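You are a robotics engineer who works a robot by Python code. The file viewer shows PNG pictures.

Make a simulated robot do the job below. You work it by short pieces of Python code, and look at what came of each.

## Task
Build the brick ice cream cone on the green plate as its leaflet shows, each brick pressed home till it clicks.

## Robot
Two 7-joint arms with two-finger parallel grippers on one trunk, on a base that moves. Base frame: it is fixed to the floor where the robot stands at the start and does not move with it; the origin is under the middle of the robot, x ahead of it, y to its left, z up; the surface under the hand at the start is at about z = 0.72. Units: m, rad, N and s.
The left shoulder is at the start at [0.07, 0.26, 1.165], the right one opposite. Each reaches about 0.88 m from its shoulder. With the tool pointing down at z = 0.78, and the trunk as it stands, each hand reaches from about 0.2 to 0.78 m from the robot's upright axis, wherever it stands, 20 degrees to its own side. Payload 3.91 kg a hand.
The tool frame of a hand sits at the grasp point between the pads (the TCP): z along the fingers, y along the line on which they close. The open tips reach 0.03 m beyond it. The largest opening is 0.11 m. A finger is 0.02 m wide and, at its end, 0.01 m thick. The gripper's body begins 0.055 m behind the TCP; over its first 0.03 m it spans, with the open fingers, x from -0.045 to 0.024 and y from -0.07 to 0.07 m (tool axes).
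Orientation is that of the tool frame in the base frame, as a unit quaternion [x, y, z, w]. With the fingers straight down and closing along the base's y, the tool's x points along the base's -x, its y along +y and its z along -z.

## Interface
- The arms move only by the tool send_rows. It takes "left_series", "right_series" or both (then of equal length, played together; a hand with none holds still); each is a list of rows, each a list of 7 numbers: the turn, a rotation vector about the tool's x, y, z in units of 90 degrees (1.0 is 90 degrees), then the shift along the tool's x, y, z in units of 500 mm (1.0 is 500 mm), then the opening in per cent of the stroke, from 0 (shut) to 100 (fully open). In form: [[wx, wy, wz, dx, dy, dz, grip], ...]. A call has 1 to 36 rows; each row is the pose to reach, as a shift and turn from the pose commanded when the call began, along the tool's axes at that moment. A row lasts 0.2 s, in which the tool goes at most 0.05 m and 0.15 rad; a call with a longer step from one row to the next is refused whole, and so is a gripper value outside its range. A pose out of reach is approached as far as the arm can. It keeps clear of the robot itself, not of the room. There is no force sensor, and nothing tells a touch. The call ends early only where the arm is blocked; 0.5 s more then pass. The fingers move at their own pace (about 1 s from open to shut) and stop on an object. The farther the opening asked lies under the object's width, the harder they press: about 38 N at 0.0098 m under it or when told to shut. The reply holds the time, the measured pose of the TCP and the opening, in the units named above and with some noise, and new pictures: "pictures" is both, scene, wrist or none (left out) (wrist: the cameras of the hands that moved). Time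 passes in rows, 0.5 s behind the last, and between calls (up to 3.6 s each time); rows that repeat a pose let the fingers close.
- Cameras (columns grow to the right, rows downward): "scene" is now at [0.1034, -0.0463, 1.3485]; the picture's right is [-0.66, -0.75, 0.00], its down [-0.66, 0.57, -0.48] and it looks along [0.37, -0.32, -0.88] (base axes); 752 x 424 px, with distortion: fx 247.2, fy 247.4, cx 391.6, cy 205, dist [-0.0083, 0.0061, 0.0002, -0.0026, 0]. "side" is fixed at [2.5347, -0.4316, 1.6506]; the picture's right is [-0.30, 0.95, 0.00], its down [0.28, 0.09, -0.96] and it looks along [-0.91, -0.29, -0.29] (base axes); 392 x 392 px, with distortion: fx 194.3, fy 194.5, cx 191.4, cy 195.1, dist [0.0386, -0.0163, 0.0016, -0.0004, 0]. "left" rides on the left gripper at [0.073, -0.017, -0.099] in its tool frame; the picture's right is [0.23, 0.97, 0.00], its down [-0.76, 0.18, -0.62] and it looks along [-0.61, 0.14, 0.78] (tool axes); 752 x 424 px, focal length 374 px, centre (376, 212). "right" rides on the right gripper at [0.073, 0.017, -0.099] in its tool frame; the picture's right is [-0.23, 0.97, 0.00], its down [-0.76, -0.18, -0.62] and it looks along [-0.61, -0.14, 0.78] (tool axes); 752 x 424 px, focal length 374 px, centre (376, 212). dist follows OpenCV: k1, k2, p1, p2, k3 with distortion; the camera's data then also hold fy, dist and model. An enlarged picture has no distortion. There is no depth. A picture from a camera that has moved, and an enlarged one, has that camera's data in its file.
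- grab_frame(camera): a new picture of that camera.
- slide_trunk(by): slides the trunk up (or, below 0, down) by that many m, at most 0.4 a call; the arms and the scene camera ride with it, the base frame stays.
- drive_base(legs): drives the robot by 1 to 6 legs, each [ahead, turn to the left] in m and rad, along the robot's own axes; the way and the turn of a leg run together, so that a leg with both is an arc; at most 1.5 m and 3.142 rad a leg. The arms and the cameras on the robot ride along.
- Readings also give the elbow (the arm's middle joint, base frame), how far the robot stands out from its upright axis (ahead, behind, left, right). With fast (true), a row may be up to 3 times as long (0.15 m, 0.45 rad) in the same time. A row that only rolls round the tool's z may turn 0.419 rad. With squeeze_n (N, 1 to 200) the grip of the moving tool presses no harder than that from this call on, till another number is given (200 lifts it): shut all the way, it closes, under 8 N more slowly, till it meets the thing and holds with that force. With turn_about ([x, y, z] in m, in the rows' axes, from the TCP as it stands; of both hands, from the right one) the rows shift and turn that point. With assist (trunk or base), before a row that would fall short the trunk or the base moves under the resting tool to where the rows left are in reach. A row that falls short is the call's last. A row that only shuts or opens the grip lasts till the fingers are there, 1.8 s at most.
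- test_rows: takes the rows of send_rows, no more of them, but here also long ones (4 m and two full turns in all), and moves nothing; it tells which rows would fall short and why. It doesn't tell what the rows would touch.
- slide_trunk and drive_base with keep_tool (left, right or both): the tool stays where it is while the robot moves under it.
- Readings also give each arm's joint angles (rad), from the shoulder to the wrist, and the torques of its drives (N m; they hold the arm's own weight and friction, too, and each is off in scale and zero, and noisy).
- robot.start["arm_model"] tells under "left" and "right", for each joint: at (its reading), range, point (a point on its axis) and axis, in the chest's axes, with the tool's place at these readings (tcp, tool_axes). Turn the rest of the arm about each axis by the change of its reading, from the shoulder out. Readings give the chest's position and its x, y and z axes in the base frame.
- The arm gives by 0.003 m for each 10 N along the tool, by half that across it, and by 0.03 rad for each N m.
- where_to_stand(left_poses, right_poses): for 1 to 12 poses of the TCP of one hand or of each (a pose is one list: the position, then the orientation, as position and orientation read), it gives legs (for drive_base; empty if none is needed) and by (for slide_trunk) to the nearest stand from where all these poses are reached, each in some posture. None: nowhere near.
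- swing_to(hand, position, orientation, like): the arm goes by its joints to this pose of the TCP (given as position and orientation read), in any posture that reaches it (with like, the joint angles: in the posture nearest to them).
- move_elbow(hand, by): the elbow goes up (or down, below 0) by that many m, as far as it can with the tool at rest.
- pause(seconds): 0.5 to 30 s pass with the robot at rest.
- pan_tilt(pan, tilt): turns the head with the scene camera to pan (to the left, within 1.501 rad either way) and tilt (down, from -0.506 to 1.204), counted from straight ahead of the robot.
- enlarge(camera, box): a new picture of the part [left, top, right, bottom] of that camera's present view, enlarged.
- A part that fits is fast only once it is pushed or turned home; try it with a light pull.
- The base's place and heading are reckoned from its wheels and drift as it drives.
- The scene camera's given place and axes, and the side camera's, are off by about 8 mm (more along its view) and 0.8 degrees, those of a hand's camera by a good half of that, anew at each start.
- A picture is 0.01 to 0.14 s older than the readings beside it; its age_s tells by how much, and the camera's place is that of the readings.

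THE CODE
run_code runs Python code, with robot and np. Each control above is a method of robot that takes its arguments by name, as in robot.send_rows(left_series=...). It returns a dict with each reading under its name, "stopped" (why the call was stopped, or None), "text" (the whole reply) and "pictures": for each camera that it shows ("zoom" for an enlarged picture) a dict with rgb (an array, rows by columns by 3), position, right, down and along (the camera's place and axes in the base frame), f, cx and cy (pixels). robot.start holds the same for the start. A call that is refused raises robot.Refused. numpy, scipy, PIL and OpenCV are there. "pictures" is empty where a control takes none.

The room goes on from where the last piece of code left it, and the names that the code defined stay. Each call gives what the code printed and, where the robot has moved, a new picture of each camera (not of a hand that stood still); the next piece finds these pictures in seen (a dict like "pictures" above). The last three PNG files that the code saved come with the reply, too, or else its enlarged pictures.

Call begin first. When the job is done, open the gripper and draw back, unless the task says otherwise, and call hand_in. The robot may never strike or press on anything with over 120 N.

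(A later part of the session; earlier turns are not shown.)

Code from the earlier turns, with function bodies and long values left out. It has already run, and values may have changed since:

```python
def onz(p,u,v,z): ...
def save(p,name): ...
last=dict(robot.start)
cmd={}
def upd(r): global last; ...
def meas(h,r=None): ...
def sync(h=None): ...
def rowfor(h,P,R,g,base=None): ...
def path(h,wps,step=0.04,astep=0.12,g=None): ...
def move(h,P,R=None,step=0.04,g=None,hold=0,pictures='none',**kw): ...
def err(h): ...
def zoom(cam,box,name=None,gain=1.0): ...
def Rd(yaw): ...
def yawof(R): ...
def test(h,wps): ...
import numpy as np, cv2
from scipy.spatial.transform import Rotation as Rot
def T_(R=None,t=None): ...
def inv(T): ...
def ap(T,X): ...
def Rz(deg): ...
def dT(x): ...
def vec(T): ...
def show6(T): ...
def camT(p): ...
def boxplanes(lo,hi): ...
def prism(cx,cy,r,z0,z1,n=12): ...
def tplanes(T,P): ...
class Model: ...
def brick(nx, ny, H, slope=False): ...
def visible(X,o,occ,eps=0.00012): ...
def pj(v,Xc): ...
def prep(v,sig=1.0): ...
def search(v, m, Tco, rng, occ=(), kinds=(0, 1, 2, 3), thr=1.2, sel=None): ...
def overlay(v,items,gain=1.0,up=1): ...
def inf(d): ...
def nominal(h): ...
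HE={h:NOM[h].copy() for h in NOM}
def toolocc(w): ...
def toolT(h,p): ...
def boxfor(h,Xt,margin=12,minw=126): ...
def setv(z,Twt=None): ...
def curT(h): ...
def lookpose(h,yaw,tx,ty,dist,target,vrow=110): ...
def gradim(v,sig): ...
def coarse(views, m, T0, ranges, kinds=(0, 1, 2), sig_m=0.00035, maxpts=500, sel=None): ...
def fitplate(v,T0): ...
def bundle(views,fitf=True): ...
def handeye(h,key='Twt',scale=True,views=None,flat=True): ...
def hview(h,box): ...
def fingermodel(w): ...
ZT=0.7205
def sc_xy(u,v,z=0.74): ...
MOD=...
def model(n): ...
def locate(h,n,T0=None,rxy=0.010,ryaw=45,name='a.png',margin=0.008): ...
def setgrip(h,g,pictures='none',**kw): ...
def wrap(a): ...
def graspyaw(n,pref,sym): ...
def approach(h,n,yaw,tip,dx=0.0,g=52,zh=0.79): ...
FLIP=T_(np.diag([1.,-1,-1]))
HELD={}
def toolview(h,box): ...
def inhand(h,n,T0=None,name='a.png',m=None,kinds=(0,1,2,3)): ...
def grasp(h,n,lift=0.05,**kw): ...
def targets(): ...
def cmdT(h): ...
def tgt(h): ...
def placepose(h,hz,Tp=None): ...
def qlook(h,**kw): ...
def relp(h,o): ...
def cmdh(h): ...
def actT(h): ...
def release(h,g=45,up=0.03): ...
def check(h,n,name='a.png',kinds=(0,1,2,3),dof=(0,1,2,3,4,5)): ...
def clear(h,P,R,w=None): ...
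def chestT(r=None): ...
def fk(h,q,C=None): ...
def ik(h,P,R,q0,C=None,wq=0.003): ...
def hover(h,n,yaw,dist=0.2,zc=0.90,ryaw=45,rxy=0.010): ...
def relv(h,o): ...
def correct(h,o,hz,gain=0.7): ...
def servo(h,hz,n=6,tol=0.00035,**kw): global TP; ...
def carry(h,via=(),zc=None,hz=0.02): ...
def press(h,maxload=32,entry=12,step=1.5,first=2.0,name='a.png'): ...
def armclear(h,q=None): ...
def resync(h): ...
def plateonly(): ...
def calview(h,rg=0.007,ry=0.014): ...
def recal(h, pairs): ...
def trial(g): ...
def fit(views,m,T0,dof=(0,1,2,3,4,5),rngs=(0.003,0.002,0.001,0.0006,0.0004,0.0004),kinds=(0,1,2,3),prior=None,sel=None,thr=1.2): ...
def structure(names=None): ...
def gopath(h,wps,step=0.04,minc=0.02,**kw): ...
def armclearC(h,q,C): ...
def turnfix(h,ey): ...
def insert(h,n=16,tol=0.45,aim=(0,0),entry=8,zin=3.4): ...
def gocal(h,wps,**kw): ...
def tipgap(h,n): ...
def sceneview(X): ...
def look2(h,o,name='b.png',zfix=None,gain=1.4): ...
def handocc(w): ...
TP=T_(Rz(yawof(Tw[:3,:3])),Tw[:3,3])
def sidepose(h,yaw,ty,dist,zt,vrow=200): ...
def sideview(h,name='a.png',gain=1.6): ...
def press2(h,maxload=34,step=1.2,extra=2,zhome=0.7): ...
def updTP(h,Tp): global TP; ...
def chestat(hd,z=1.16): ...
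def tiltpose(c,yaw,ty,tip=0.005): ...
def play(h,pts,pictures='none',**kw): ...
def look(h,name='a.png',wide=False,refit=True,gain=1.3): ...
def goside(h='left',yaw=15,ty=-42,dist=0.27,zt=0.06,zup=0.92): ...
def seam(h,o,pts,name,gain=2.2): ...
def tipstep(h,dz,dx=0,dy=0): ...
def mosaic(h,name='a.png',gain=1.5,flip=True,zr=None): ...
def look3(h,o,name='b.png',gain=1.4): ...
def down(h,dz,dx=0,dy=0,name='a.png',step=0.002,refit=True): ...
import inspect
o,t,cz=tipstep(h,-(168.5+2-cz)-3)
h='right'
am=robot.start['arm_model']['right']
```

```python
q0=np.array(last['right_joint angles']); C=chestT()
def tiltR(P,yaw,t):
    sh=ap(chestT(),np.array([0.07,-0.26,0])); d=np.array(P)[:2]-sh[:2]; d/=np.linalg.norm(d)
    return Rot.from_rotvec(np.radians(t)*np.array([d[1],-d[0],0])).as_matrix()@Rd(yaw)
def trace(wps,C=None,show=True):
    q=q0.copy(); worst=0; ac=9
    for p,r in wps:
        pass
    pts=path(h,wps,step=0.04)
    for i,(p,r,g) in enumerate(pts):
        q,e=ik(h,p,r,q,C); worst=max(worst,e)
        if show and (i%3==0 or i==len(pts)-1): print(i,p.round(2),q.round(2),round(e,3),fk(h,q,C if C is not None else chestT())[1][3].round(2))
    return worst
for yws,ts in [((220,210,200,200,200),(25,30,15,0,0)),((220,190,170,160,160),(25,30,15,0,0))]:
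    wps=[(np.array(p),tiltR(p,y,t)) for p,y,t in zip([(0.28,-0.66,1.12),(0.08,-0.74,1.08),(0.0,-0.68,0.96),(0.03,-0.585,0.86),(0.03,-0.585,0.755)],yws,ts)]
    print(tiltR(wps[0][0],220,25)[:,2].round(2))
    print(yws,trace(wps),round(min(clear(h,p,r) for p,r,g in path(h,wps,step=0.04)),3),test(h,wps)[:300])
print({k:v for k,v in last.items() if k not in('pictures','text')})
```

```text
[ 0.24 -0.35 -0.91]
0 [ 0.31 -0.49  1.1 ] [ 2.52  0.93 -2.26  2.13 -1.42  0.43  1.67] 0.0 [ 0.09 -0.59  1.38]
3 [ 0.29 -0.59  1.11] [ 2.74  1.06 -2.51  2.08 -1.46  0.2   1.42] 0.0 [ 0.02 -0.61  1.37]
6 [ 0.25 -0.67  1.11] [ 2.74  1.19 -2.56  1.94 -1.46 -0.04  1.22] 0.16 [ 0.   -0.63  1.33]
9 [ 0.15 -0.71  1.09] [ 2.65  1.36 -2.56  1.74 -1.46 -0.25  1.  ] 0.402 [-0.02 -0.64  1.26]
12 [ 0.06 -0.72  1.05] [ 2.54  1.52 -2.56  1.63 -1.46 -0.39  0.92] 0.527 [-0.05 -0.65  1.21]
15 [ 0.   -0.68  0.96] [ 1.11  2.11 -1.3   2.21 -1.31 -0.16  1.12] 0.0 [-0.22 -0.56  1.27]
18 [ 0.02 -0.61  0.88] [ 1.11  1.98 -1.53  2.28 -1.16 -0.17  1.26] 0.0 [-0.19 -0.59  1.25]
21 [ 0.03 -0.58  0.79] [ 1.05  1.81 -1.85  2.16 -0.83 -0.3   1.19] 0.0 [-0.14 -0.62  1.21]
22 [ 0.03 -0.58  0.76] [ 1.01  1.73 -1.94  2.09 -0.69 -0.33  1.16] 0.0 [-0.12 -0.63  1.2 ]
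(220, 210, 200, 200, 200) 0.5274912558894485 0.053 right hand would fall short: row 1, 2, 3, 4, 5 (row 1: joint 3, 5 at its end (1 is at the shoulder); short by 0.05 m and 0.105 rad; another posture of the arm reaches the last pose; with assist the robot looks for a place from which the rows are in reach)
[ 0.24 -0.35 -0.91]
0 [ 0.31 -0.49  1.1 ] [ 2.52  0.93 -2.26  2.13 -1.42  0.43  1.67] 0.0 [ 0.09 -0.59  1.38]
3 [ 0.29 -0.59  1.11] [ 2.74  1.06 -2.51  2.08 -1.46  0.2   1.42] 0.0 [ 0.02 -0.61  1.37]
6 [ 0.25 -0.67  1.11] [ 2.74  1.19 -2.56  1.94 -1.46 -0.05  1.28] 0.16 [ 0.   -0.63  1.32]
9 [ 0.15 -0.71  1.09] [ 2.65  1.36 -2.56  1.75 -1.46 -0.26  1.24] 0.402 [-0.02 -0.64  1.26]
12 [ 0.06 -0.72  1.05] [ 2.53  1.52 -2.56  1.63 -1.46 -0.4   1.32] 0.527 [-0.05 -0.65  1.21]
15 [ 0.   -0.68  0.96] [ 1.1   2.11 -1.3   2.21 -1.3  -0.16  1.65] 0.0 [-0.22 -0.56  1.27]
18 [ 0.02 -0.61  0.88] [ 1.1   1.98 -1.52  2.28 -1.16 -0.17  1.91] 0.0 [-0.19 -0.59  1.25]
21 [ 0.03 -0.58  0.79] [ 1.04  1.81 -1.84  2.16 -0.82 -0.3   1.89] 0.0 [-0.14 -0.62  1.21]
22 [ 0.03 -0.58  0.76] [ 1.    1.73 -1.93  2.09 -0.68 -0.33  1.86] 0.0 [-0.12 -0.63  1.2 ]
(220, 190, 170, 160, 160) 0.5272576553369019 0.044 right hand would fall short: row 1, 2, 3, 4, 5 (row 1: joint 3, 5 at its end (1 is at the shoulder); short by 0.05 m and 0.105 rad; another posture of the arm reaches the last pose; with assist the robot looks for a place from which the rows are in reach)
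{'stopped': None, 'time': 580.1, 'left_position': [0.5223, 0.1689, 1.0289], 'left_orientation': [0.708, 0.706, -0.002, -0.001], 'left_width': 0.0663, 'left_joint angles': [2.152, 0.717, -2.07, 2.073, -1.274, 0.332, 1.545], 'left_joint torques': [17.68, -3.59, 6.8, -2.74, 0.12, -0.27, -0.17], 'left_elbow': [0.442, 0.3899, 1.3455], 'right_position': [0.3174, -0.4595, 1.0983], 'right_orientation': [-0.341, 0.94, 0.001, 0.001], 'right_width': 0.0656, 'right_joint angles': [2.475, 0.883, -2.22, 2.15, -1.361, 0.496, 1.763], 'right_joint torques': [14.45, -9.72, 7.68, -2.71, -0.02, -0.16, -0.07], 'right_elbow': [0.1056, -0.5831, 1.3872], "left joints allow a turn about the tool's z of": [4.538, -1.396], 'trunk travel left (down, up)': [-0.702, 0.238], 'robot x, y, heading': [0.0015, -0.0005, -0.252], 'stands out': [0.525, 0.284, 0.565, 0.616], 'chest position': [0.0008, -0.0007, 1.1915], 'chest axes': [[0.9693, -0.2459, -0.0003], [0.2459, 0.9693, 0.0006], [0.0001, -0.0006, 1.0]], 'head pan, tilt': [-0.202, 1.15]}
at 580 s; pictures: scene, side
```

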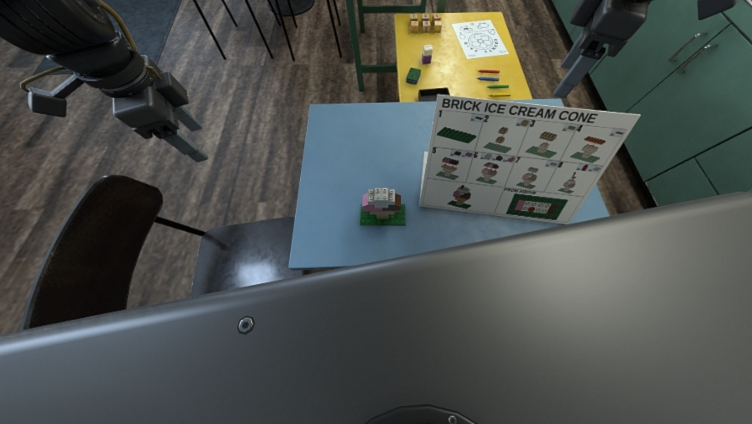

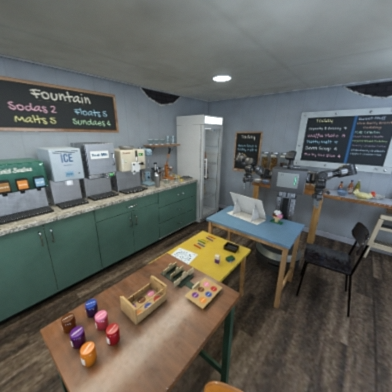

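```python
C2=T_(None,[0,0,0.2])@chestT()
c0=cmd[h]; cmd[h]=(c0[0]+[0,0,0.2],c0[1])
for yws in [(220,220,210,200,200,200),(220,200,180,160,160,160)]:
    wps=[(np.array(p),Rd(y)) for p,y in zip([(0.30,-0.47,1.10),(0.16,-0.54,1.08),(0.05,-0.58,1.05),(0.03,-0.585,0.96),(0.03,-0.585,0.86),(0.03,-0.585,0.755)],yws)]
    print(yws,trace(wps,C2),round(min(clear(h,p,r) for p,r,g in path(h,wps,step=0.04)),3))
cmd[h]=c0
z=zoom('side',[220,120,392,292],'a.png',1.3)
```

```text
0 [ 0.32 -0.46  1.27] [ 2.41  0.9  -2.24  2.18 -1.32  0.42  1.78] 0.0 [ 0.11 -0.59  1.57]
3 [ 0.31 -0.47  1.17] [ 2.19  0.95 -2.31  2.22 -1.2   0.15  1.8 ] 0.0 [ 0.13 -0.61  1.51]
6 [ 0.26 -0.49  1.1 ] [ 2.05  1.07 -2.39  2.25 -1.13 -0.06  1.7 ] 0.0 [ 0.11 -0.63  1.46]
9 [ 0.16 -0.54  1.08] [ 2.19  1.51 -2.43  2.34 -1.37 -0.14  1.42] 0.0 [-0.04 -0.65  1.4 ]
12 [ 0.08 -0.57  1.06] [ 1.87  1.83 -2.08  2.31 -1.46 -0.21  1.24] 0.0 [-0.15 -0.62  1.36]
15 [ 0.04 -0.58  0.99] [ 1.88  1.93 -2.33  2.15 -1.23 -0.34  1.12] 0.0 [-0.18 -0.6   1.34]
18 [ 0.03 -0.58  0.89] [ 1.42  1.58 -2.56  1.94 -0.46 -0.33  1.13] 0.0 [-0.08 -0.64  1.36]
21 [ 0.03 -0.58  0.79] [ 0.98  1.22 -2.54  1.63 -0.04 -0.26  1.27] 0.0 [ 0.02 -0.63  1.29]
22 [ 0.03 -0.58  0.76] [ 0.86  1.12 -2.51  1.5   0.03 -0.22  1.33] 0.0 [ 0.04 -0.62  1.25]
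(220, 220, 210, 200, 200, 200) 2.489595449426386e-05 0.053
0 [ 0.32 -0.46  1.27] [ 2.41  0.9  -2.24  2.18 -1.32  0.42  1.78] 0.0 [ 0.11 -0.59  1.57]
3 [ 0.31 -0.47  1.17] [ 2.19  0.95 -2.31  2.22 -1.2   0.15  1.8 ] 0.0 [ 0.13 -0.61  1.51]
6 [ 0.26 -0.49  1.1 ] [ 2.05  1.07 -2.39  2.25 -1.13 -0.06  1.79] 0.0 [ 0.11 -0.63  1.46]
9 [ 0.16 -0.54  1.08] [ 2.19  1.51 -2.43  2.34 -1.37 -0.14  1.77] 0.0 [-0.04 -0.65  1.4 ]
12 [ 0.08 -0.57  1.06] [ 1.87  1.83 -2.08  2.31 -1.46 -0.21  1.72] 0.0 [-0.15 -0.62  1.36]
15 [ 0.04 -0.58  0.99] [ 1.88  1.93 -2.33  2.15 -1.23 -0.34  1.75] 0.0 [-0.18 -0.6   1.34]
18 [ 0.03 -0.58  0.89] [ 1.42  1.58 -2.56  1.94 -0.46 -0.33  1.83] 0.0 [-0.08 -0.64  1.36]
21 [ 0.03 -0.58  0.79] [ 0.98  1.22 -2.54  1.63 -0.04 -0.26  1.97] 0.0 [ 0.02 -0.63  1.29]
22 [ 0.03 -0.58  0.76] [ 0.86  1.12 -2.51  1.5   0.03 -0.22  2.03] 0.0 [ 0.04 -0.62  1.25]
(220, 200, 180, 160, 160, 160) 2.550311061275991e-05 0.044
at 580 s; pictures: a.png
```

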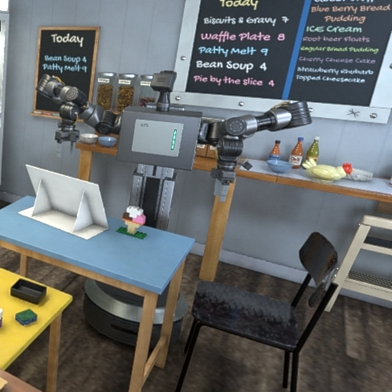

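```python
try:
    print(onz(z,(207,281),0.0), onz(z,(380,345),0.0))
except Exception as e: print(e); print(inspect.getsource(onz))
r=robot.slide_trunk(by=0.2); upd(r); print(r['stopped'],r['chest position'],r['right_position'],r['left_position'])
sync()
for yws in [(220,220,210,200,200,200),(220,200,180,160,160,160)]:
    wps=[(np.array(p),Rd(y)) for p,y in zip([(0.30,-0.47,1.10),(0.16,-0.54,1.08),(0.05,-0.58,1.05),(0.03,-0.585,0.96),(0.03,-0.585,0.86),(0.03,-0.585,0.755)],yws)]
    print(yws,test(h,wps)[:300])
```

```text
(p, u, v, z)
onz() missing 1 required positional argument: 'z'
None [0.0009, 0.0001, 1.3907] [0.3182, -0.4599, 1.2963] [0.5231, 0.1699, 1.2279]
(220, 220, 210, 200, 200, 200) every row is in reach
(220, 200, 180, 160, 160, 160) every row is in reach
at 583 s; pictures: scene, right, left, side
```

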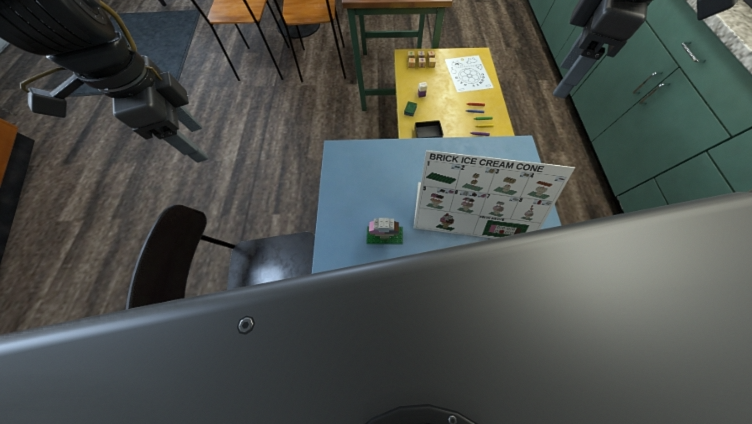

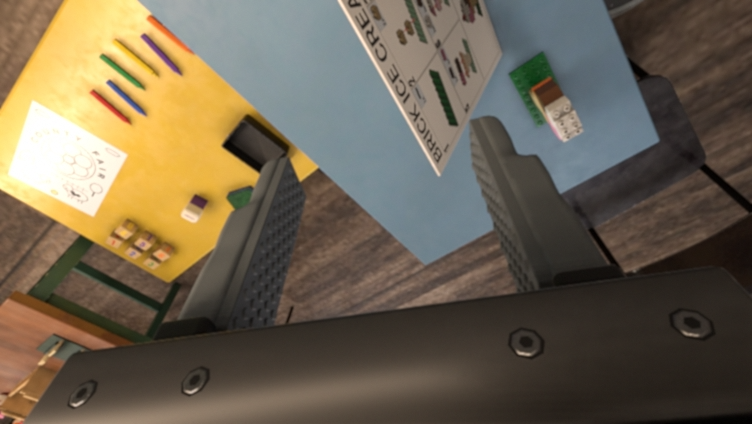

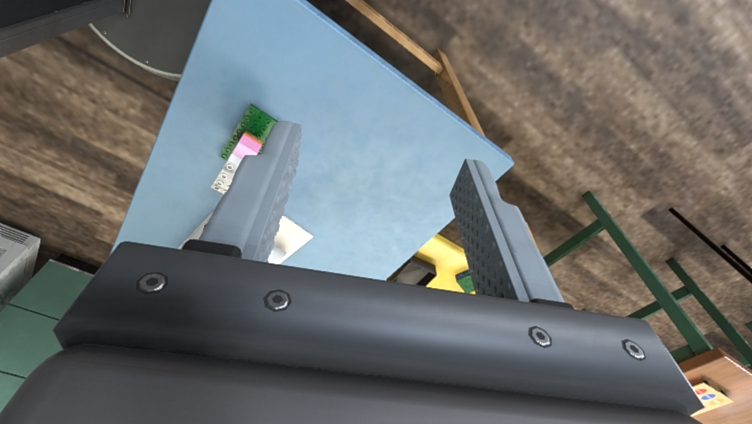

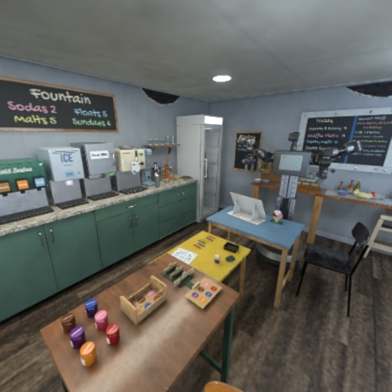

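```python
pc=onz(z,207,281,0.0); print(pc, onz(z,395,345,0.0))
assert pc[0]<-0.4
r=gocal(h,[((0.30,-0.47,1.11),Rd(220)),((0.16,-0.54,1.09),Rd(210)),((0.05,-0.58,1.05),Rd(200)),((0.02,-0.585,0.94),Rd(190))])
```

```text
[-0.672   0.5378  0.    ] [-0.2261  1.3662  0.    ]
clear 0.087 arm 0.202 [1.991, 0.988, -2.248, 2.199, -1.182, 0.003, 1.759] [0.1392, -0.6142, 1.4646] [-1.5  0.5  2.6]
clear 0.082 arm 0.203 [2.107, 1.525, -2.283, 2.353, -1.429, -0.108, 1.613] [-0.0456, -0.6471, 1.3946] [0.2 0.3 2.5]
clear 0.098 arm 0.208 [1.466, 1.871, -1.847, 2.286, -1.265, -0.222, 1.354] [-0.1693, -0.6052, 1.3929] [0.6 2.5 0.7]
clear 0.133 arm 0.167 [1.354, 1.74, -2.3, 2.054, -0.677, -0.353, 1.279] [-0.1337, -0.6249, 1.3868] [-0.6  1.9  0.8]
recal [ 0.18  1.56 -1.7  -0.    0.03  0.11]
at 589 s; pictures: scene, right, side
```

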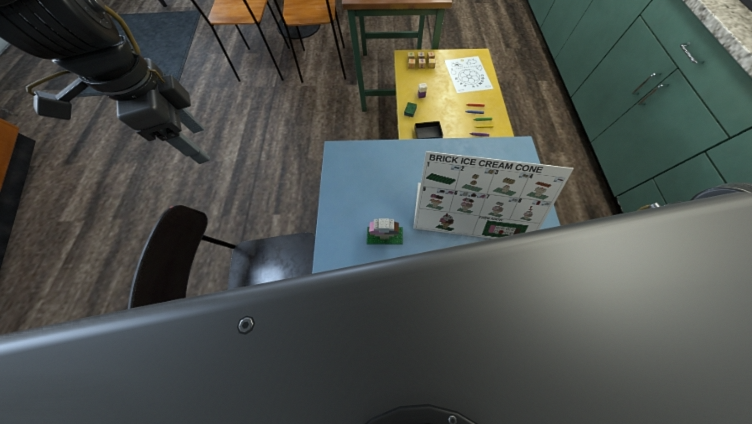

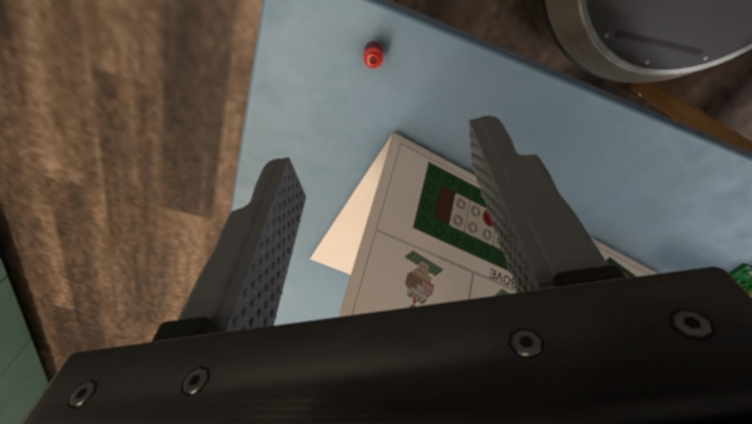

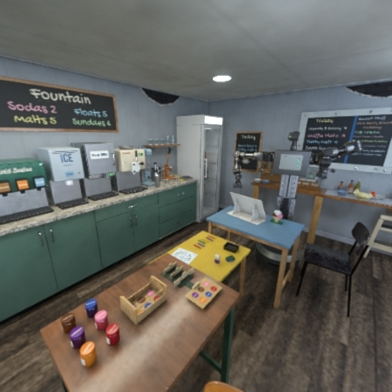

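```python
p=seen['right']; c=onz(p,373,58,ZT+0.022); print(c)
r=gopath(h,[((c[0]-0.003,c[1],0.80),Rd(190))],step=0.025)
Xc=np.array([[x,y,z_] for x in(-.012,.012) for y in(-.012,.012) for z_ in(-0.022,0.003)])+c
v=hview(h,boxfor(h,ap(inv(cmdT(h)),Xc),margin=4))
save(np.clip(v['rgb']*1.5,0,255).astype(np.uint8),'a.png'); print(v.keys())
```

```text
[ 0.0292 -0.5863  0.7425]
clear 0.078 arm 0.096 [0.721, 1.302, -2.143, 1.642, -0.171, -0.272, 1.34] [-0.0151, -0.6334, 1.2931] [-1.4  0.5 -1.4]
dict_keys(['position', 'right', 'down', 'along', 'f', 'cx', 'cy', 'age_s', 'rgb', 'Twt', 'h', 'w', 'cmd', 'read', 'Tcw', 'occ'])
at 591 s; pictures: scene, right, side, a.png
```

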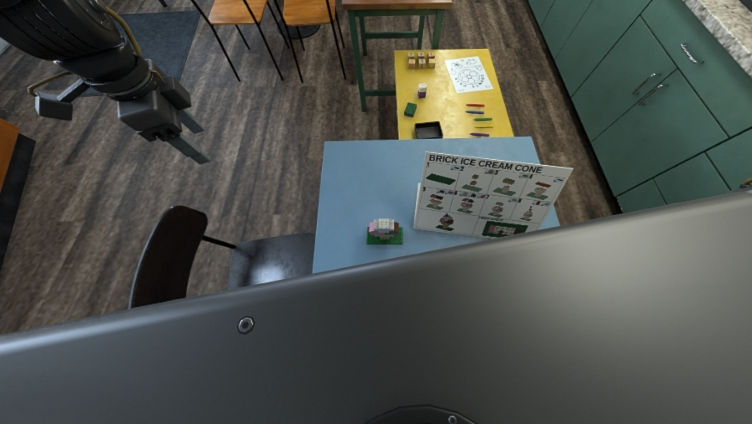

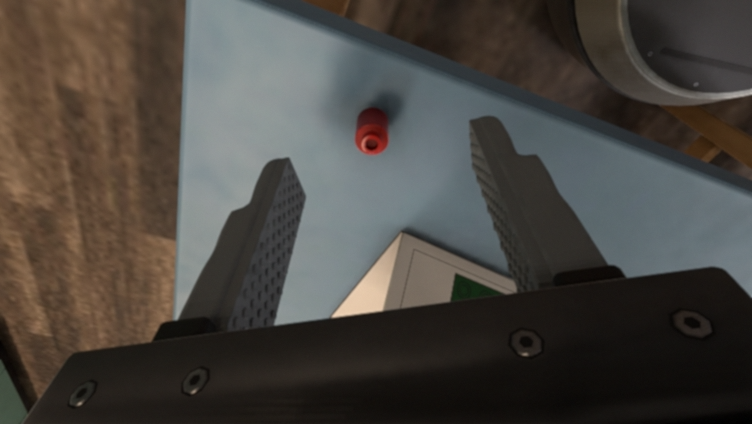

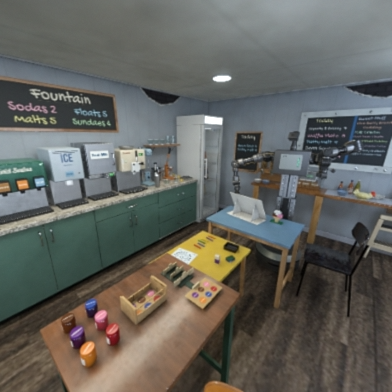

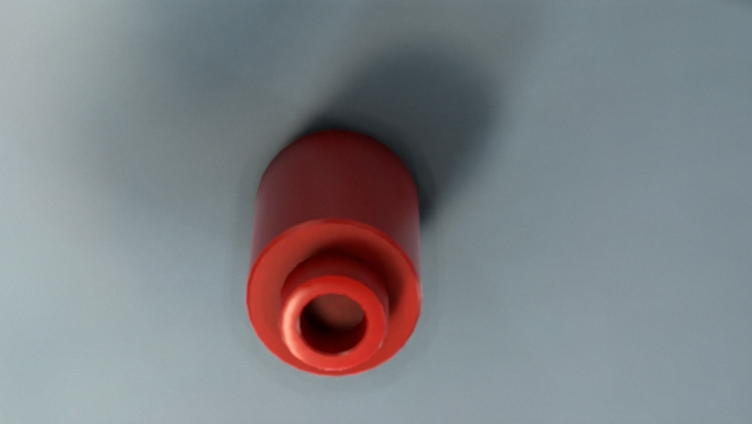

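```python
m=model('wplate')
K=np.array(m.K);X=np.array(m.X)
for k in np.unique(K): print(k,(K==k).sum(),np.unique(X[K==k][:,2].round(5))[:8])
print(type(m.C),np.array(m.C).shape,np.array(m.C)[K==1][:2],np.array(m.C)[K==0][:2]); print([o_.shape for o_ in m.occ])
print(m.occ[0]); print(m.occ[1][:3],m.occ[1][-2:])
import dis
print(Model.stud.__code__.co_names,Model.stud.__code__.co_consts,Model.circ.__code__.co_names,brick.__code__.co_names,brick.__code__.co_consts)
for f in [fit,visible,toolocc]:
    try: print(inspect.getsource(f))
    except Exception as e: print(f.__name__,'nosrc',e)
```

```text
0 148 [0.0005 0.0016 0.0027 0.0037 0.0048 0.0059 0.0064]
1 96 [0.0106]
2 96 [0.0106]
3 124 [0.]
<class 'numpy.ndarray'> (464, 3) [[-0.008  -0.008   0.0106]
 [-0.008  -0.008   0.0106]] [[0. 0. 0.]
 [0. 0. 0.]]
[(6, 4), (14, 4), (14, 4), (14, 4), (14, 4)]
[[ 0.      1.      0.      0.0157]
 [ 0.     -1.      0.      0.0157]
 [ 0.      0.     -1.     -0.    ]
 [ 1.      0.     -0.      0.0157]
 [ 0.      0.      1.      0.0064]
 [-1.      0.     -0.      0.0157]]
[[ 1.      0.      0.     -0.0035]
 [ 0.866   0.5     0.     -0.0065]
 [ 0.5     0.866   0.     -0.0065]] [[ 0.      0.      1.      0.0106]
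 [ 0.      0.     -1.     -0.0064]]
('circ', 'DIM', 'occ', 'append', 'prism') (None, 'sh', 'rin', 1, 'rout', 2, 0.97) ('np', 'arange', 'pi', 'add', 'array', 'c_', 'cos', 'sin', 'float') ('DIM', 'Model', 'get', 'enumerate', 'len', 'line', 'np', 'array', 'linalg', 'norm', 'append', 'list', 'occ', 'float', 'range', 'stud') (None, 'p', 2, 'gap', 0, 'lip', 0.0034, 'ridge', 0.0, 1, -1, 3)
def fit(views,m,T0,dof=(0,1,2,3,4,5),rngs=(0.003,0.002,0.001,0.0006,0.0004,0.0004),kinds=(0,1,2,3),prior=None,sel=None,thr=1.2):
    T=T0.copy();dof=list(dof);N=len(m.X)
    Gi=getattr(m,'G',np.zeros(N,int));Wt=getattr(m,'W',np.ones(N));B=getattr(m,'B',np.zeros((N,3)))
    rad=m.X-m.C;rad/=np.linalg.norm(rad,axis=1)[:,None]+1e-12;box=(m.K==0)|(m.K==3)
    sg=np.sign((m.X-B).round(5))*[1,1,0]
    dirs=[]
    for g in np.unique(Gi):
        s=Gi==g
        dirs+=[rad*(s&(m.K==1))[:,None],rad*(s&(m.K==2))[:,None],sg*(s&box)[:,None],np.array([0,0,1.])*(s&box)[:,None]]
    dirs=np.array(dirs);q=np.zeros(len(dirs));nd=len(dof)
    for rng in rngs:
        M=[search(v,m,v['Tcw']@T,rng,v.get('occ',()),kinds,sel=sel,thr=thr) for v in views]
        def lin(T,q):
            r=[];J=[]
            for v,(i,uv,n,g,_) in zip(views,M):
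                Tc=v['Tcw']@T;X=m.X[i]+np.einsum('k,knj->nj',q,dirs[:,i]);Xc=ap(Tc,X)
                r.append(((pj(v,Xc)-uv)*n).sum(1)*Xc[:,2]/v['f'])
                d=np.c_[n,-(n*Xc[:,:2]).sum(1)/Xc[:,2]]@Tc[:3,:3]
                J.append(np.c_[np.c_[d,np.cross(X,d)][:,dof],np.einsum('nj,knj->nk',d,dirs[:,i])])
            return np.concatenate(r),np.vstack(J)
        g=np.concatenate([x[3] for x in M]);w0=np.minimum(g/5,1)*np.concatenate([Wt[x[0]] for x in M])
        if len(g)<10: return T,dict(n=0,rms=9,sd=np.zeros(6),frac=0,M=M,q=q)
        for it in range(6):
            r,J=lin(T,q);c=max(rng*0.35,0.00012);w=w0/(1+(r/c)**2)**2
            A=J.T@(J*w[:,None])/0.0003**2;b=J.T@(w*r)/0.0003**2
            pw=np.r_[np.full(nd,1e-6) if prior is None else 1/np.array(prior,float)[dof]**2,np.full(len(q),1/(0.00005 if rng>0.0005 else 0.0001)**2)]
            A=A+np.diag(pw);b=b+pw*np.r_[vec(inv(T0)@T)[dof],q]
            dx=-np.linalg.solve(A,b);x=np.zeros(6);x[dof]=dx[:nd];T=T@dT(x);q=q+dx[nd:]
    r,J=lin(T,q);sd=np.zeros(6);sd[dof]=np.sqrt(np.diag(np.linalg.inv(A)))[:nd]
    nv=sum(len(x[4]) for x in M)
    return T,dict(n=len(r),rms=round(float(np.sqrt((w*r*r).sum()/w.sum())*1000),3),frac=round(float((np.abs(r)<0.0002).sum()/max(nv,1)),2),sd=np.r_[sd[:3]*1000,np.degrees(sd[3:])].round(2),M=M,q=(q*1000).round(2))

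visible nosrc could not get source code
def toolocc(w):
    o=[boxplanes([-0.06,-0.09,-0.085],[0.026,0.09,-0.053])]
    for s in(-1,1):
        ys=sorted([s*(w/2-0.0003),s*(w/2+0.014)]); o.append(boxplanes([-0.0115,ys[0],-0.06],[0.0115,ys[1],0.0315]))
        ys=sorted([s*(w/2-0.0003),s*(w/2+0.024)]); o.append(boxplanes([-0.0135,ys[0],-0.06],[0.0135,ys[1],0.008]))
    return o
at 591 s; pictures: none, as the robot has not moved
```

```python
CH=dict(R=0.00767,H=0.0192,cam=np.array([0.073,0.0,0.12]))
def cyl(cam=None,R=None,H=None):
    cam=CH['cam'] if cam is None else cam; R=R or CH['R']; H=H or CH['H']
    m=Model(); m.occ.append(prism(0,0,R*0.96,0,H,n=24))
    m.circ([0,0,H],R,2,n=48); m.circ([0,0,0],R,2,n=48); m.stud(0,0,H)
    a=np.arctan2(cam[1],cam[0]); b=np.arccos(R/np.hypot(cam[0],cam[1]))
    for s in(-1,1):
        p=R*np.array([np.cos(a+s*b),np.sin(a+s*b),0]); m.line(p+[0,0,0.001],p+[0,0,H-0.001],2,ds=0.0008)
    m.C=np.array(m.C,float); m.C[:,:2]=0; m.C[:,2]=m.X[:,2]
    return m
_model_old=model if '_model_old' not in globals() else _model_old
def model(n):
    return cyl() if n=='cherry' else _model_old(n)
MOD['cherry']=(1,1,'H',0)
setv(v,v['cmd'])
T0=T_(Rz(190),[c[0],c[1],ZT]); CH['cam']=ap(inv(T0),inv(v['Tcw'])[:3,3]); print(CH['cam'])
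T,s=coarse([v],cyl(),T0,{0:(0.008,0.0005),1:(0.008,0.0005),2:(0.002,0.002)},sig_m=0.0004)
for R_ in(0.0074,0.0076,0.0078,0.008):
  for H_ in(0.0185,0.0192,0.020):
    T1,I=fit([v],cyl(R=R_,H=H_),T,dof=(0,1,2),rngs=(0.001,0.0008,0.0006,0.0004,0.0004)); print(R_,H_,show6(T1)[:3],I['n'],I['frac'],I['rms'],I['q'])
T1,I=fit([v],cyl(),T,dof=(0,1,2),rngs=(0.001,0.0008,0.0006,0.0004,0.0004))
save(overlay(v,[(cyl(),T1,(0,255,0))],gain=1.5),'a.png')
```

```text
[ 0.0752 -0.0165  0.1733]
0.0074 0.0185 [  30.02 -590.72  728.97] 61 0.82 0.045 [-0.01  0.    0.    0.  ]
0.0074 0.0192 [  30.02 -590.72  728.27] 61 0.81 0.045 [-0.01  0.    0.    0.  ]
0.0074 0.02 [  30.02 -590.72  727.47] 61 0.81 0.045 [-0.01  0.    0.    0.  ]
0.0076 0.0185 [  31.86 -590.87  725.45] 62 0.94 0.045 [-0.01 -0.01  0.    0.  ]
0.0076 0.0192 [  31.83 -590.86  724.8 ] 62 0.92 0.045 [-0.01 -0.    0.    0.  ]
0.0076 0.02 [  31.83 -590.86  724.  ] 62 0.92 0.045 [-0.01 -0.    0.    0.  ]
0.0078 0.0185 [  33.81 -591.06  721.83] 62 0.89 0.049 [ 0.03 -0.01  0.    0.  ]
0.0078 0.0192 [  33.81 -591.06  721.13] 62 0.87 0.049 [ 0.03 -0.01  0.    0.  ]
0.0078 0.02 [  33.8  -591.06  720.34] 62 0.85 0.05 [ 0.03 -0.01  0.    0.  ]
0.008 0.0185 [  35.65 -591.24  718.31] 62 0.85 0.052 [ 0.03 -0.02  0.    0.  ]
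0.008 0.0192 [  35.67 -591.25  717.58] 62 0.85 0.053 [ 0.03 -0.02  0.    0.  ]
0.008 0.02 [  35.66 -591.24  716.8 ] 62 0.82 0.053 [ 0.03 -0.02  0.    0.  ]
at 591 s; pictures: a.png
```

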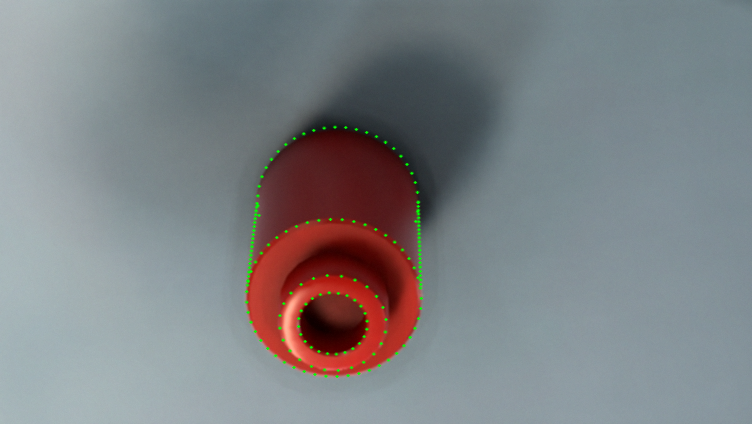

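```python
def cyl(cam=None,R=None,H=None):
    cam=CH['cam'] if cam is None else cam; R=R or CH['R']; H=H or CH['H']
    m=Model(); m.occ.append(prism(0,0,R*0.96,0,H,n=24))
    m.circ([0,0,H],R,0,n=64); m.circ([0,0,0],R,3,n=64); m.stud(0,0,H)
    a=np.arctan2(cam[1],cam[0]); b=np.arccos(R/np.hypot(cam[0],cam[1]))
    for s in(-1,1):
        p=R*np.array([np.cos(a+s*b),np.sin(a+s*b),0]); m.line(p+[0,0,0.001],p+[0,0,H-0.001],0,ds=0.0008)
    return m
for R_ in(0.0076,0.0077,0.0078,0.0079):
  for H_ in(0.0187,0.0192,0.0197):
    T1,I=fit([v],cyl(R=R_,H=H_),T,dof=(0,1,2),rngs=(0.001,0.0008,0.0006,0.0004,0.0004)); print(R_,H_,show6(T1)[:3],I['n'],I['frac'],I['rms'],I['q'])
T1,I=fit([v],cyl(),T,dof=(0,1,2),rngs=(0.001,0.0008,0.0006,0.0004,0.0004))
im=overlay(v,[(cyl(),T1,(0,255,0))],gain=1.8); save(cv2.resize(im[100:400,200:500],None,fx=3,fy=3,interpolation=cv2.INTER_CUBIC),'a.png')
```

```text
0.0076 0.0187 [  32.42 -590.95  724.17] 175 0.96 0.046 [-0.   -0.01  0.05 -0.01]
0.0076 0.0192 [  31.67 -590.86  725.03] 178 0.92 0.048 [-0.01 -0.01  0.01 -0.01]
0.0076 0.0197 [  31.83 -590.88  724.25] 178 0.91 0.047 [-0.01 -0.01  0.02 -0.01]
0.0077 0.0187 [  32.89 -590.99  723.28] 175 0.94 0.044 [ 0.   -0.    0.02 -0.02]
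0.0077 0.0192 [  33.11 -591.    722.38] 178 0.92 0.052 [ 0.01  0.    0.03 -0.02]
0.0077 0.0197 [  32.58 -590.95  722.85] 179 0.9 0.049 [-0.   -0.   -0.   -0.02]
0.0078 0.0187 [  33.35 -591.03  722.4 ] 175 0.94 0.044 [ 0.01  0.01 -0.02 -0.03]
0.0078 0.0192 [  34.24 -591.12  720.28] 177 0.95 0.051 [ 0.02  0.01  0.03 -0.02]
0.0078 0.0197 [  33.34 -591.02  721.42] 180 0.91 0.05 [ 0.01  0.01 -0.02 -0.03]
0.0079 0.0187 [  33.87 -591.08  721.41] 175 0.95 0.047 [ 0.01  0.01 -0.05 -0.03]
0.0079 0.0192 [  34.96 -591.19  718.87] 177 0.94 0.046 [ 0.02  0.01  0.02 -0.02]
0.0079 0.0197 [  34.29 -591.12  719.62] 180 0.88 0.051 [ 0.02 -0.   -0.03 -0.02]
at 591 s; pictures: a.png
```

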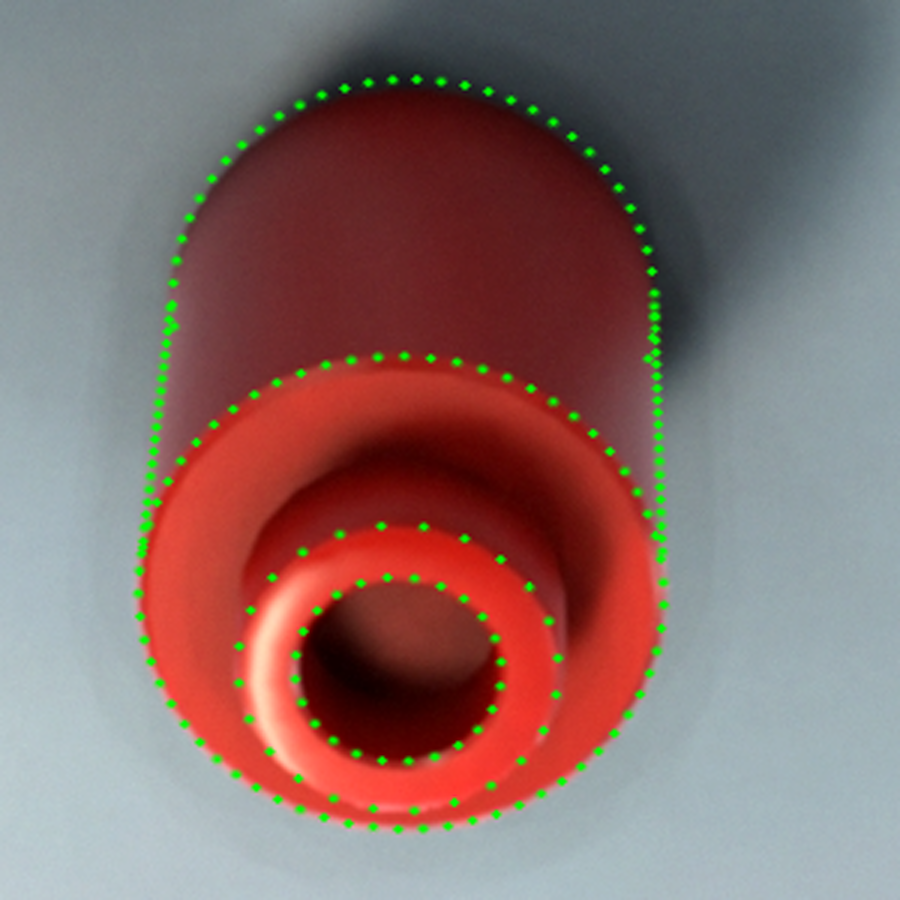

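```python
CH['R']=0.0078; CH['H']=0.0192
def cloc(h,T0,name='a.png'):
    pts=np.vstack([ap(T0,cyl().X)+d for d in np.array([[1,1,0],[1,-1,0],[-1,1,0],[-1,-1,0]])*0.005])
    v=hview(h,boxfor(h,ap(inv(cmdT(h)),pts),margin=2)); setv(v,v['cmd'])
    cam=inv(v['Tcw'])[:3,3]; CH['cam']=ap(inv(T0),cam); m=cyl()
    T,s=coarse([v],m,T0,{0:(0.004,0.0004),1:(0.004,0.0004)},sig_m=0.0004)
    T,I=fit([v],m,T,dof=(0,1,2),rngs=(0.001,0.0008,0.0006,0.0004,0.0004))
    c=T[:3,3]+[0,0,0.0192]; Tf=T.copy(); Tf[:3,3]+=(c-cam)*(ZT-T[2,3])/(c-cam)[2]
    print('cherry',show6(T)[:3],'->',show6(Tf)[:3],I['frac'],'in tool',(ap(inv(v['cmd']),T[:3,3])*1000).round(2),(ap(inv(v['cmd']),Tf[:3,3])*1000).round(2),'err',err(h)[0].round(1))
    if name: save(overlay(v,[(m,T,(0,255,0))],gain=1.5),name)
    return v,Tf
Tc=T_(Rz(190),[0.034,-0.591,ZT])
v1,Tc=cloc(h,Tc)
move(h,[Tc[0,3],Tc[1,3],0.785],g=40,hold=4,step=0.01)
v2,Tc=cloc(h,Tc)
gopath(h,[((Tc[0,3],Tc[1,3],ZT+0.0297+0.007),Rd(190))],step=0.008)
v3,Tc=cloc(h,Tc)
```

```text
cherry [  34.31 -591.13  720.16] -> [  34.13 -591.11  720.5 ] 0.95 in tool [-7.18 -6.2  79.84] [-7.01 -6.16 79.5 ] err [-1.4  0.5 -1.4]
cherry [  34.71 -589.2   719.15] -> [  34.   -589.19  720.5 ] 0.94 in tool [-0.91  1.79 65.85] [-0.21  1.92 64.5 ] err [-0.8  0.9  0. ]
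clear 0.056 arm 0.071 [0.646, 1.189, -2.128, 1.478, -0.124, -0.211, 1.374] [0.0065, -0.6218, 1.2571] [-1.6  1.6  0.4]
cherry [  35.14 -589.63  718.32] -> [  33.7  -589.56  720.5 ] 0.93 in tool [-1.05 -0.63 38.88] [ 0.36 -0.31 36.7 ] err [-1.6  1.6  0.4]
at 594 s; pictures: scene, right, side, a.png
```

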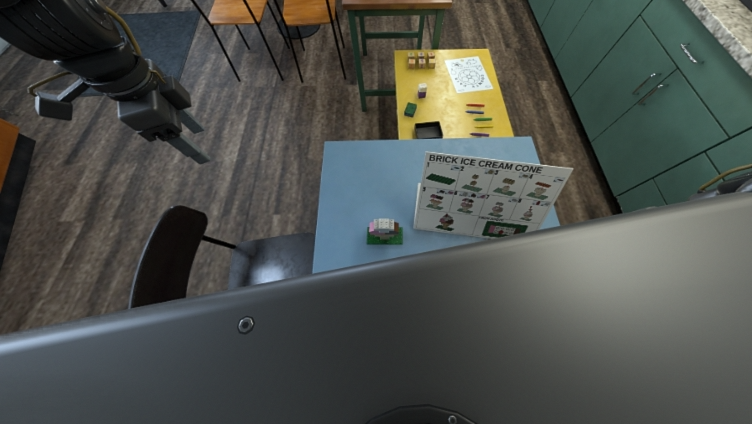

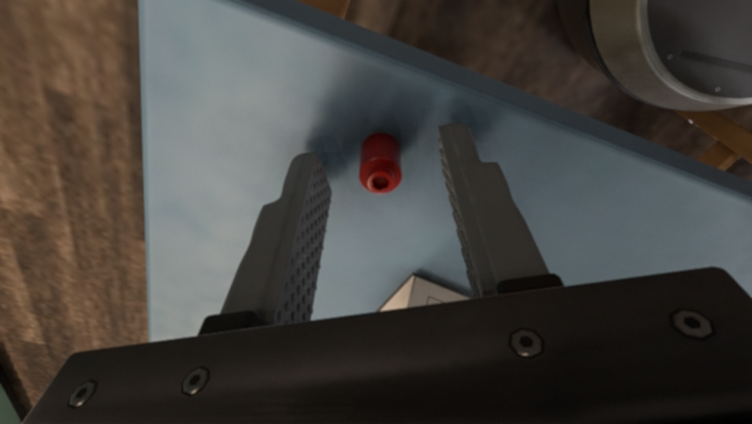

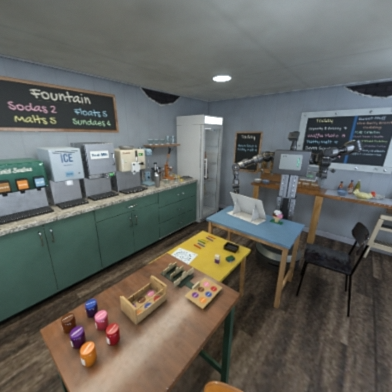

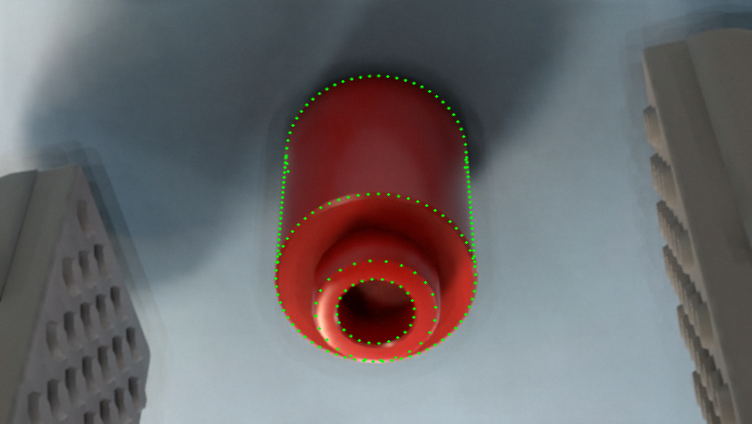

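```python
CH['R']=0.00768
v3,Tc=cloc(h,Tc,name=None)
T0=inv(cmdT(h))@Tc; print(show6(T0)); T0[1,3]=0
r=setgrip(h,22); r=setgrip(h,0); print('width',r[h+'_width'])
CH['cam']=ap(inv(T0),HE[h][:3,3])
def chand(h,T0,name='a.png',prior=[.0015,.001,.002,.01,.03,1e-5]):
    m=cyl(); v=toolview(h,boxfor(h,ap(T0,m.X),margin=6))
    T,s=coarse([v],m,T0,{0:(0.002,0.0004),1:(0.0012,0.0004)},sig_m=0.0004)
    T,I=fit([v],m,T,dof=(0,1,2,3,4),rngs=(0.0008,0.0006,0.0004,0.0004),prior=prior)
    print('in hand',show6(T@FLIP) if abs(show6(T@FLIP)[5])<90 else show6(T@T_(Rz(180))@FLIP),inf(I))
    if name: save(overlay(v,[(m,T,(0,255,0))],gain=1.5),name)
    return T
T1=chand(h,T0,name=None)
move(h,cmd[h][0]+[0,0,0.01],step=0.005); move(h,cmd[h][0]+[0,0,0.04],step=0.02,hold=2)
T2=chand(h,T0)
HELD[h]=('cherry',T2); print(last['right_width'])
```

```text
cherry [  33.98 -589.57  720.05] -> [  33.68 -589.55  720.5 ] 0.89 in tool [ 0.08 -0.37 37.15] [ 0.38 -0.31 36.7 ] err [-1.6  1.6  0.4]
[  0.38  -0.31  36.7  180.     0.    -0.  ]
width 0.0144
in hand [-0.3  -0.34 37.4   0.08  0.7  -0.  ] {'n': 99, 'rms': 0.062, 'frac': 0.91, 'sd': array([0.58, 0.17, 0.99, 0.35, 0.46, 0.  ]), 'q': array([ 0.03,  0.  , -0.03,  0.02])}
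in hand [-0.26 -0.33 37.32  0.18  0.83  0.  ] {'n': 98, 'rms': 0.059, 'frac': 0.91, 'sd': array([0.59, 0.16, 0.98, 0.35, 0.45, 0.  ]), 'q': array([ 0.05,  0.  , -0.03,  0.01])}
0.0144
at 597 s; pictures: scene, right, side, a.png
```

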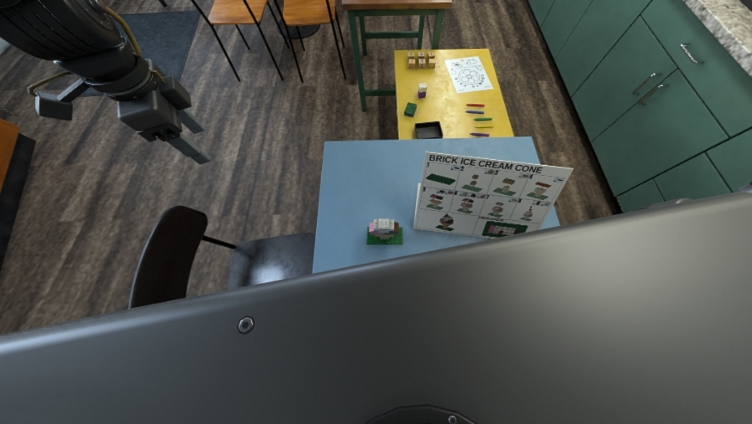

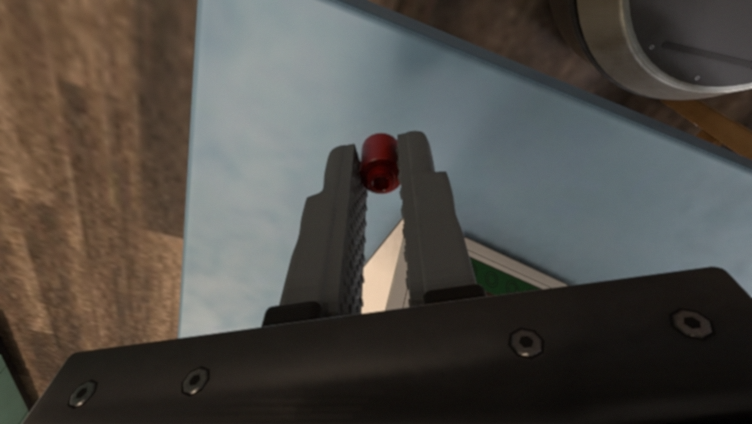

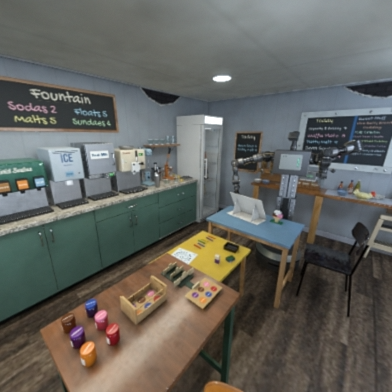

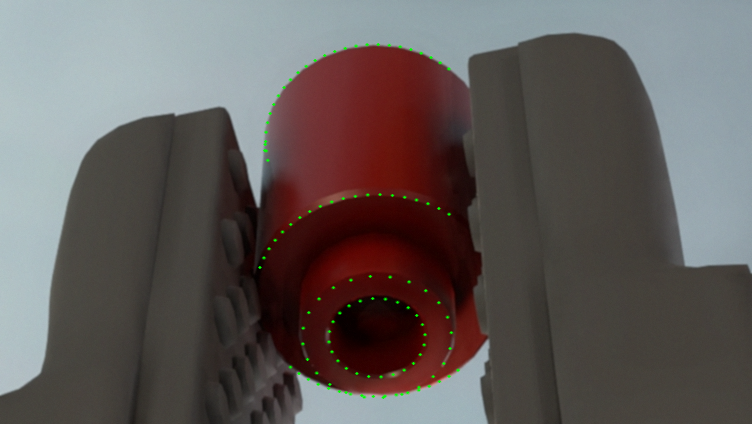

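```python
r=gopath(h,[((0.02,-0.585,0.94),Rd(190)),((0.05,-0.58,1.06),Rd(200)),((0.16,-0.54,1.10),Rd(210)),((0.30,-0.47,1.12),Rd(220))])
r=gopath(h,[((0.33,-0.40,1.20),Rd(225)),((0.36,-0.18,1.29),Rd(235))])
print(r['right_width'],r['right_position'],r['left_position'],r['chest position'])
```

```text
clear 0.087 arm 0.211 [-0.901, 2.335, 0.445, 2.213, -0.836, 0.038, 1.785] [0.1627, -0.5836, 1.5402] [-0.5  1.8  0.8]
Traceback (most recent call last):
  File "code129", line 2, in <module>
    r=gopath(h,[((0.33,-0.40,1.20),Rd(225)),((0.36,-0.18,1.29),Rd(235))])
  File "code44", line 13, in gopath
    assert mc>minc and 'every row' in t,(mc,t)
           ^^^^^^^^^^^^^^^^^^^^^^^^^^^^
AssertionError: (np.float64(0.12509754759469305), 'right hand would fall short: row 2 (row 2: joint 1, 2, 5 at its end (1 is at the shoulder); short by 0.125 m and 0.087 rad; another posture of the arm reaches the last pose; with assist the robot looks for a place from which the rows are in reach)')
at 603 s; pictures: scene, right, side
```

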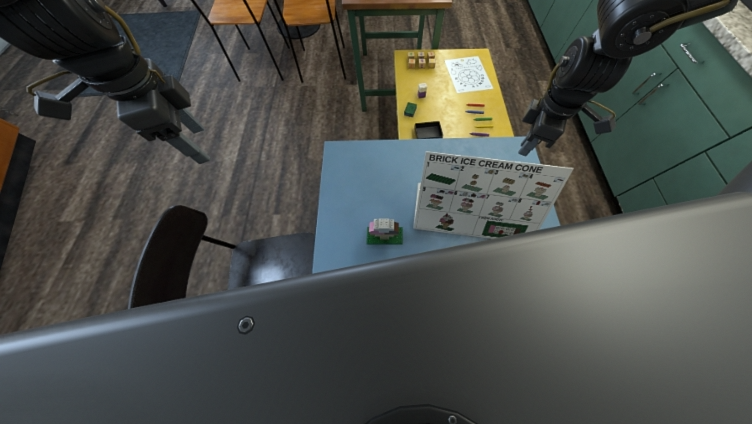

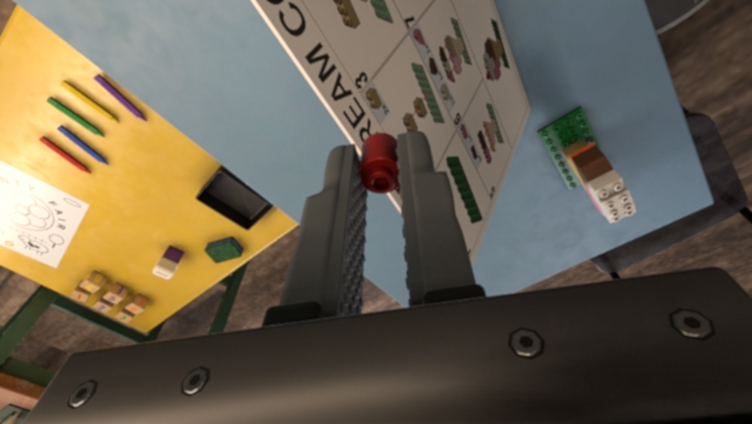

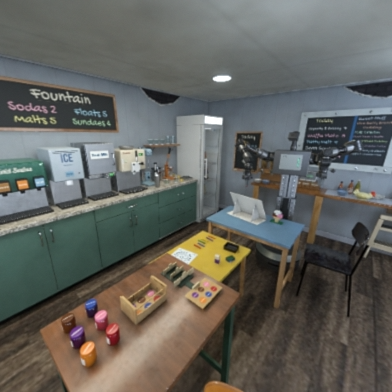

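```python
q0=np.array(last['right_joint angles'])
Pt=ap(TP,np.array([-0.008,-0.008,0.1344+0.037]))
for wps in ([((0.35,-0.3,1.10),Rd(230)),((0.36,-0.18,1.08),Rd(235)),(Pt+[0,0,0.07],Rd(243)),(Pt,Rd(244.5))],[((0.32,-0.46,1.28),Rd(220))]):
    wps=[(np.array(p),r_) for p,r_ in wps]
    print(trace(wps),test(h,wps)[:300])
```

```text
0 [ 0.31 -0.44  1.12] [-0.96  2.43  0.5   2.24 -0.81  0.01  1.87] 0.0 [ 0.2  -0.56  1.54]
3 [ 0.34 -0.33  1.1 ] [-1.14  2.56  0.82  2.27 -0.93 -0.03  2.02] 0.057 [ 0.25 -0.53  1.51]
6 [ 0.36 -0.24  1.09] [-1.14  2.56  0.9   2.32 -0.89 -0.02  2.02] 0.274 [ 0.26 -0.53  1.52]
9 [ 0.36 -0.16  1.05] [-1.14  2.56  0.87  2.37 -0.77 -0.07  1.95] 0.495 [ 0.26 -0.53  1.51]
12 [ 0.35 -0.11  0.96] [-1.14  2.56  0.7   2.39 -0.58 -0.16  1.76] 0.749 [ 0.25 -0.53  1.51]
14 [ 0.35 -0.11  0.89] [-1.14  2.56  0.57  2.37 -0.46 -0.19  1.64] 0.88 [ 0.25 -0.53  1.51]
0.8795235392135476 right hand would fall short: row 1, 2, 3, 4 (row 1: joint 1, 2 at its end (1 is at the shoulder); short by 0.055 m and 0.052 rad; another posture of the arm reaches the last pose; with assist the robot looks for a place from which the rows are in reach)
0 [ 0.3  -0.47  1.15] [-0.82  2.35  0.46  2.22 -0.87  0.11  1.8 ] 0.0 [ 0.15 -0.58  1.56]
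3 [ 0.32 -0.46  1.25] [-0.58  2.39  0.5   2.2  -0.97  0.38  1.82] 0.0 [ 0.12 -0.55  1.62]
4 [ 0.32 -0.46  1.28] [-0.52  2.41  0.52  2.17 -1.    0.47  1.8 ] 0.0 [ 0.11 -0.54  1.64]
1.854759161232598e-06 every row is in reach
at 603 s; pictures: scene, side
```

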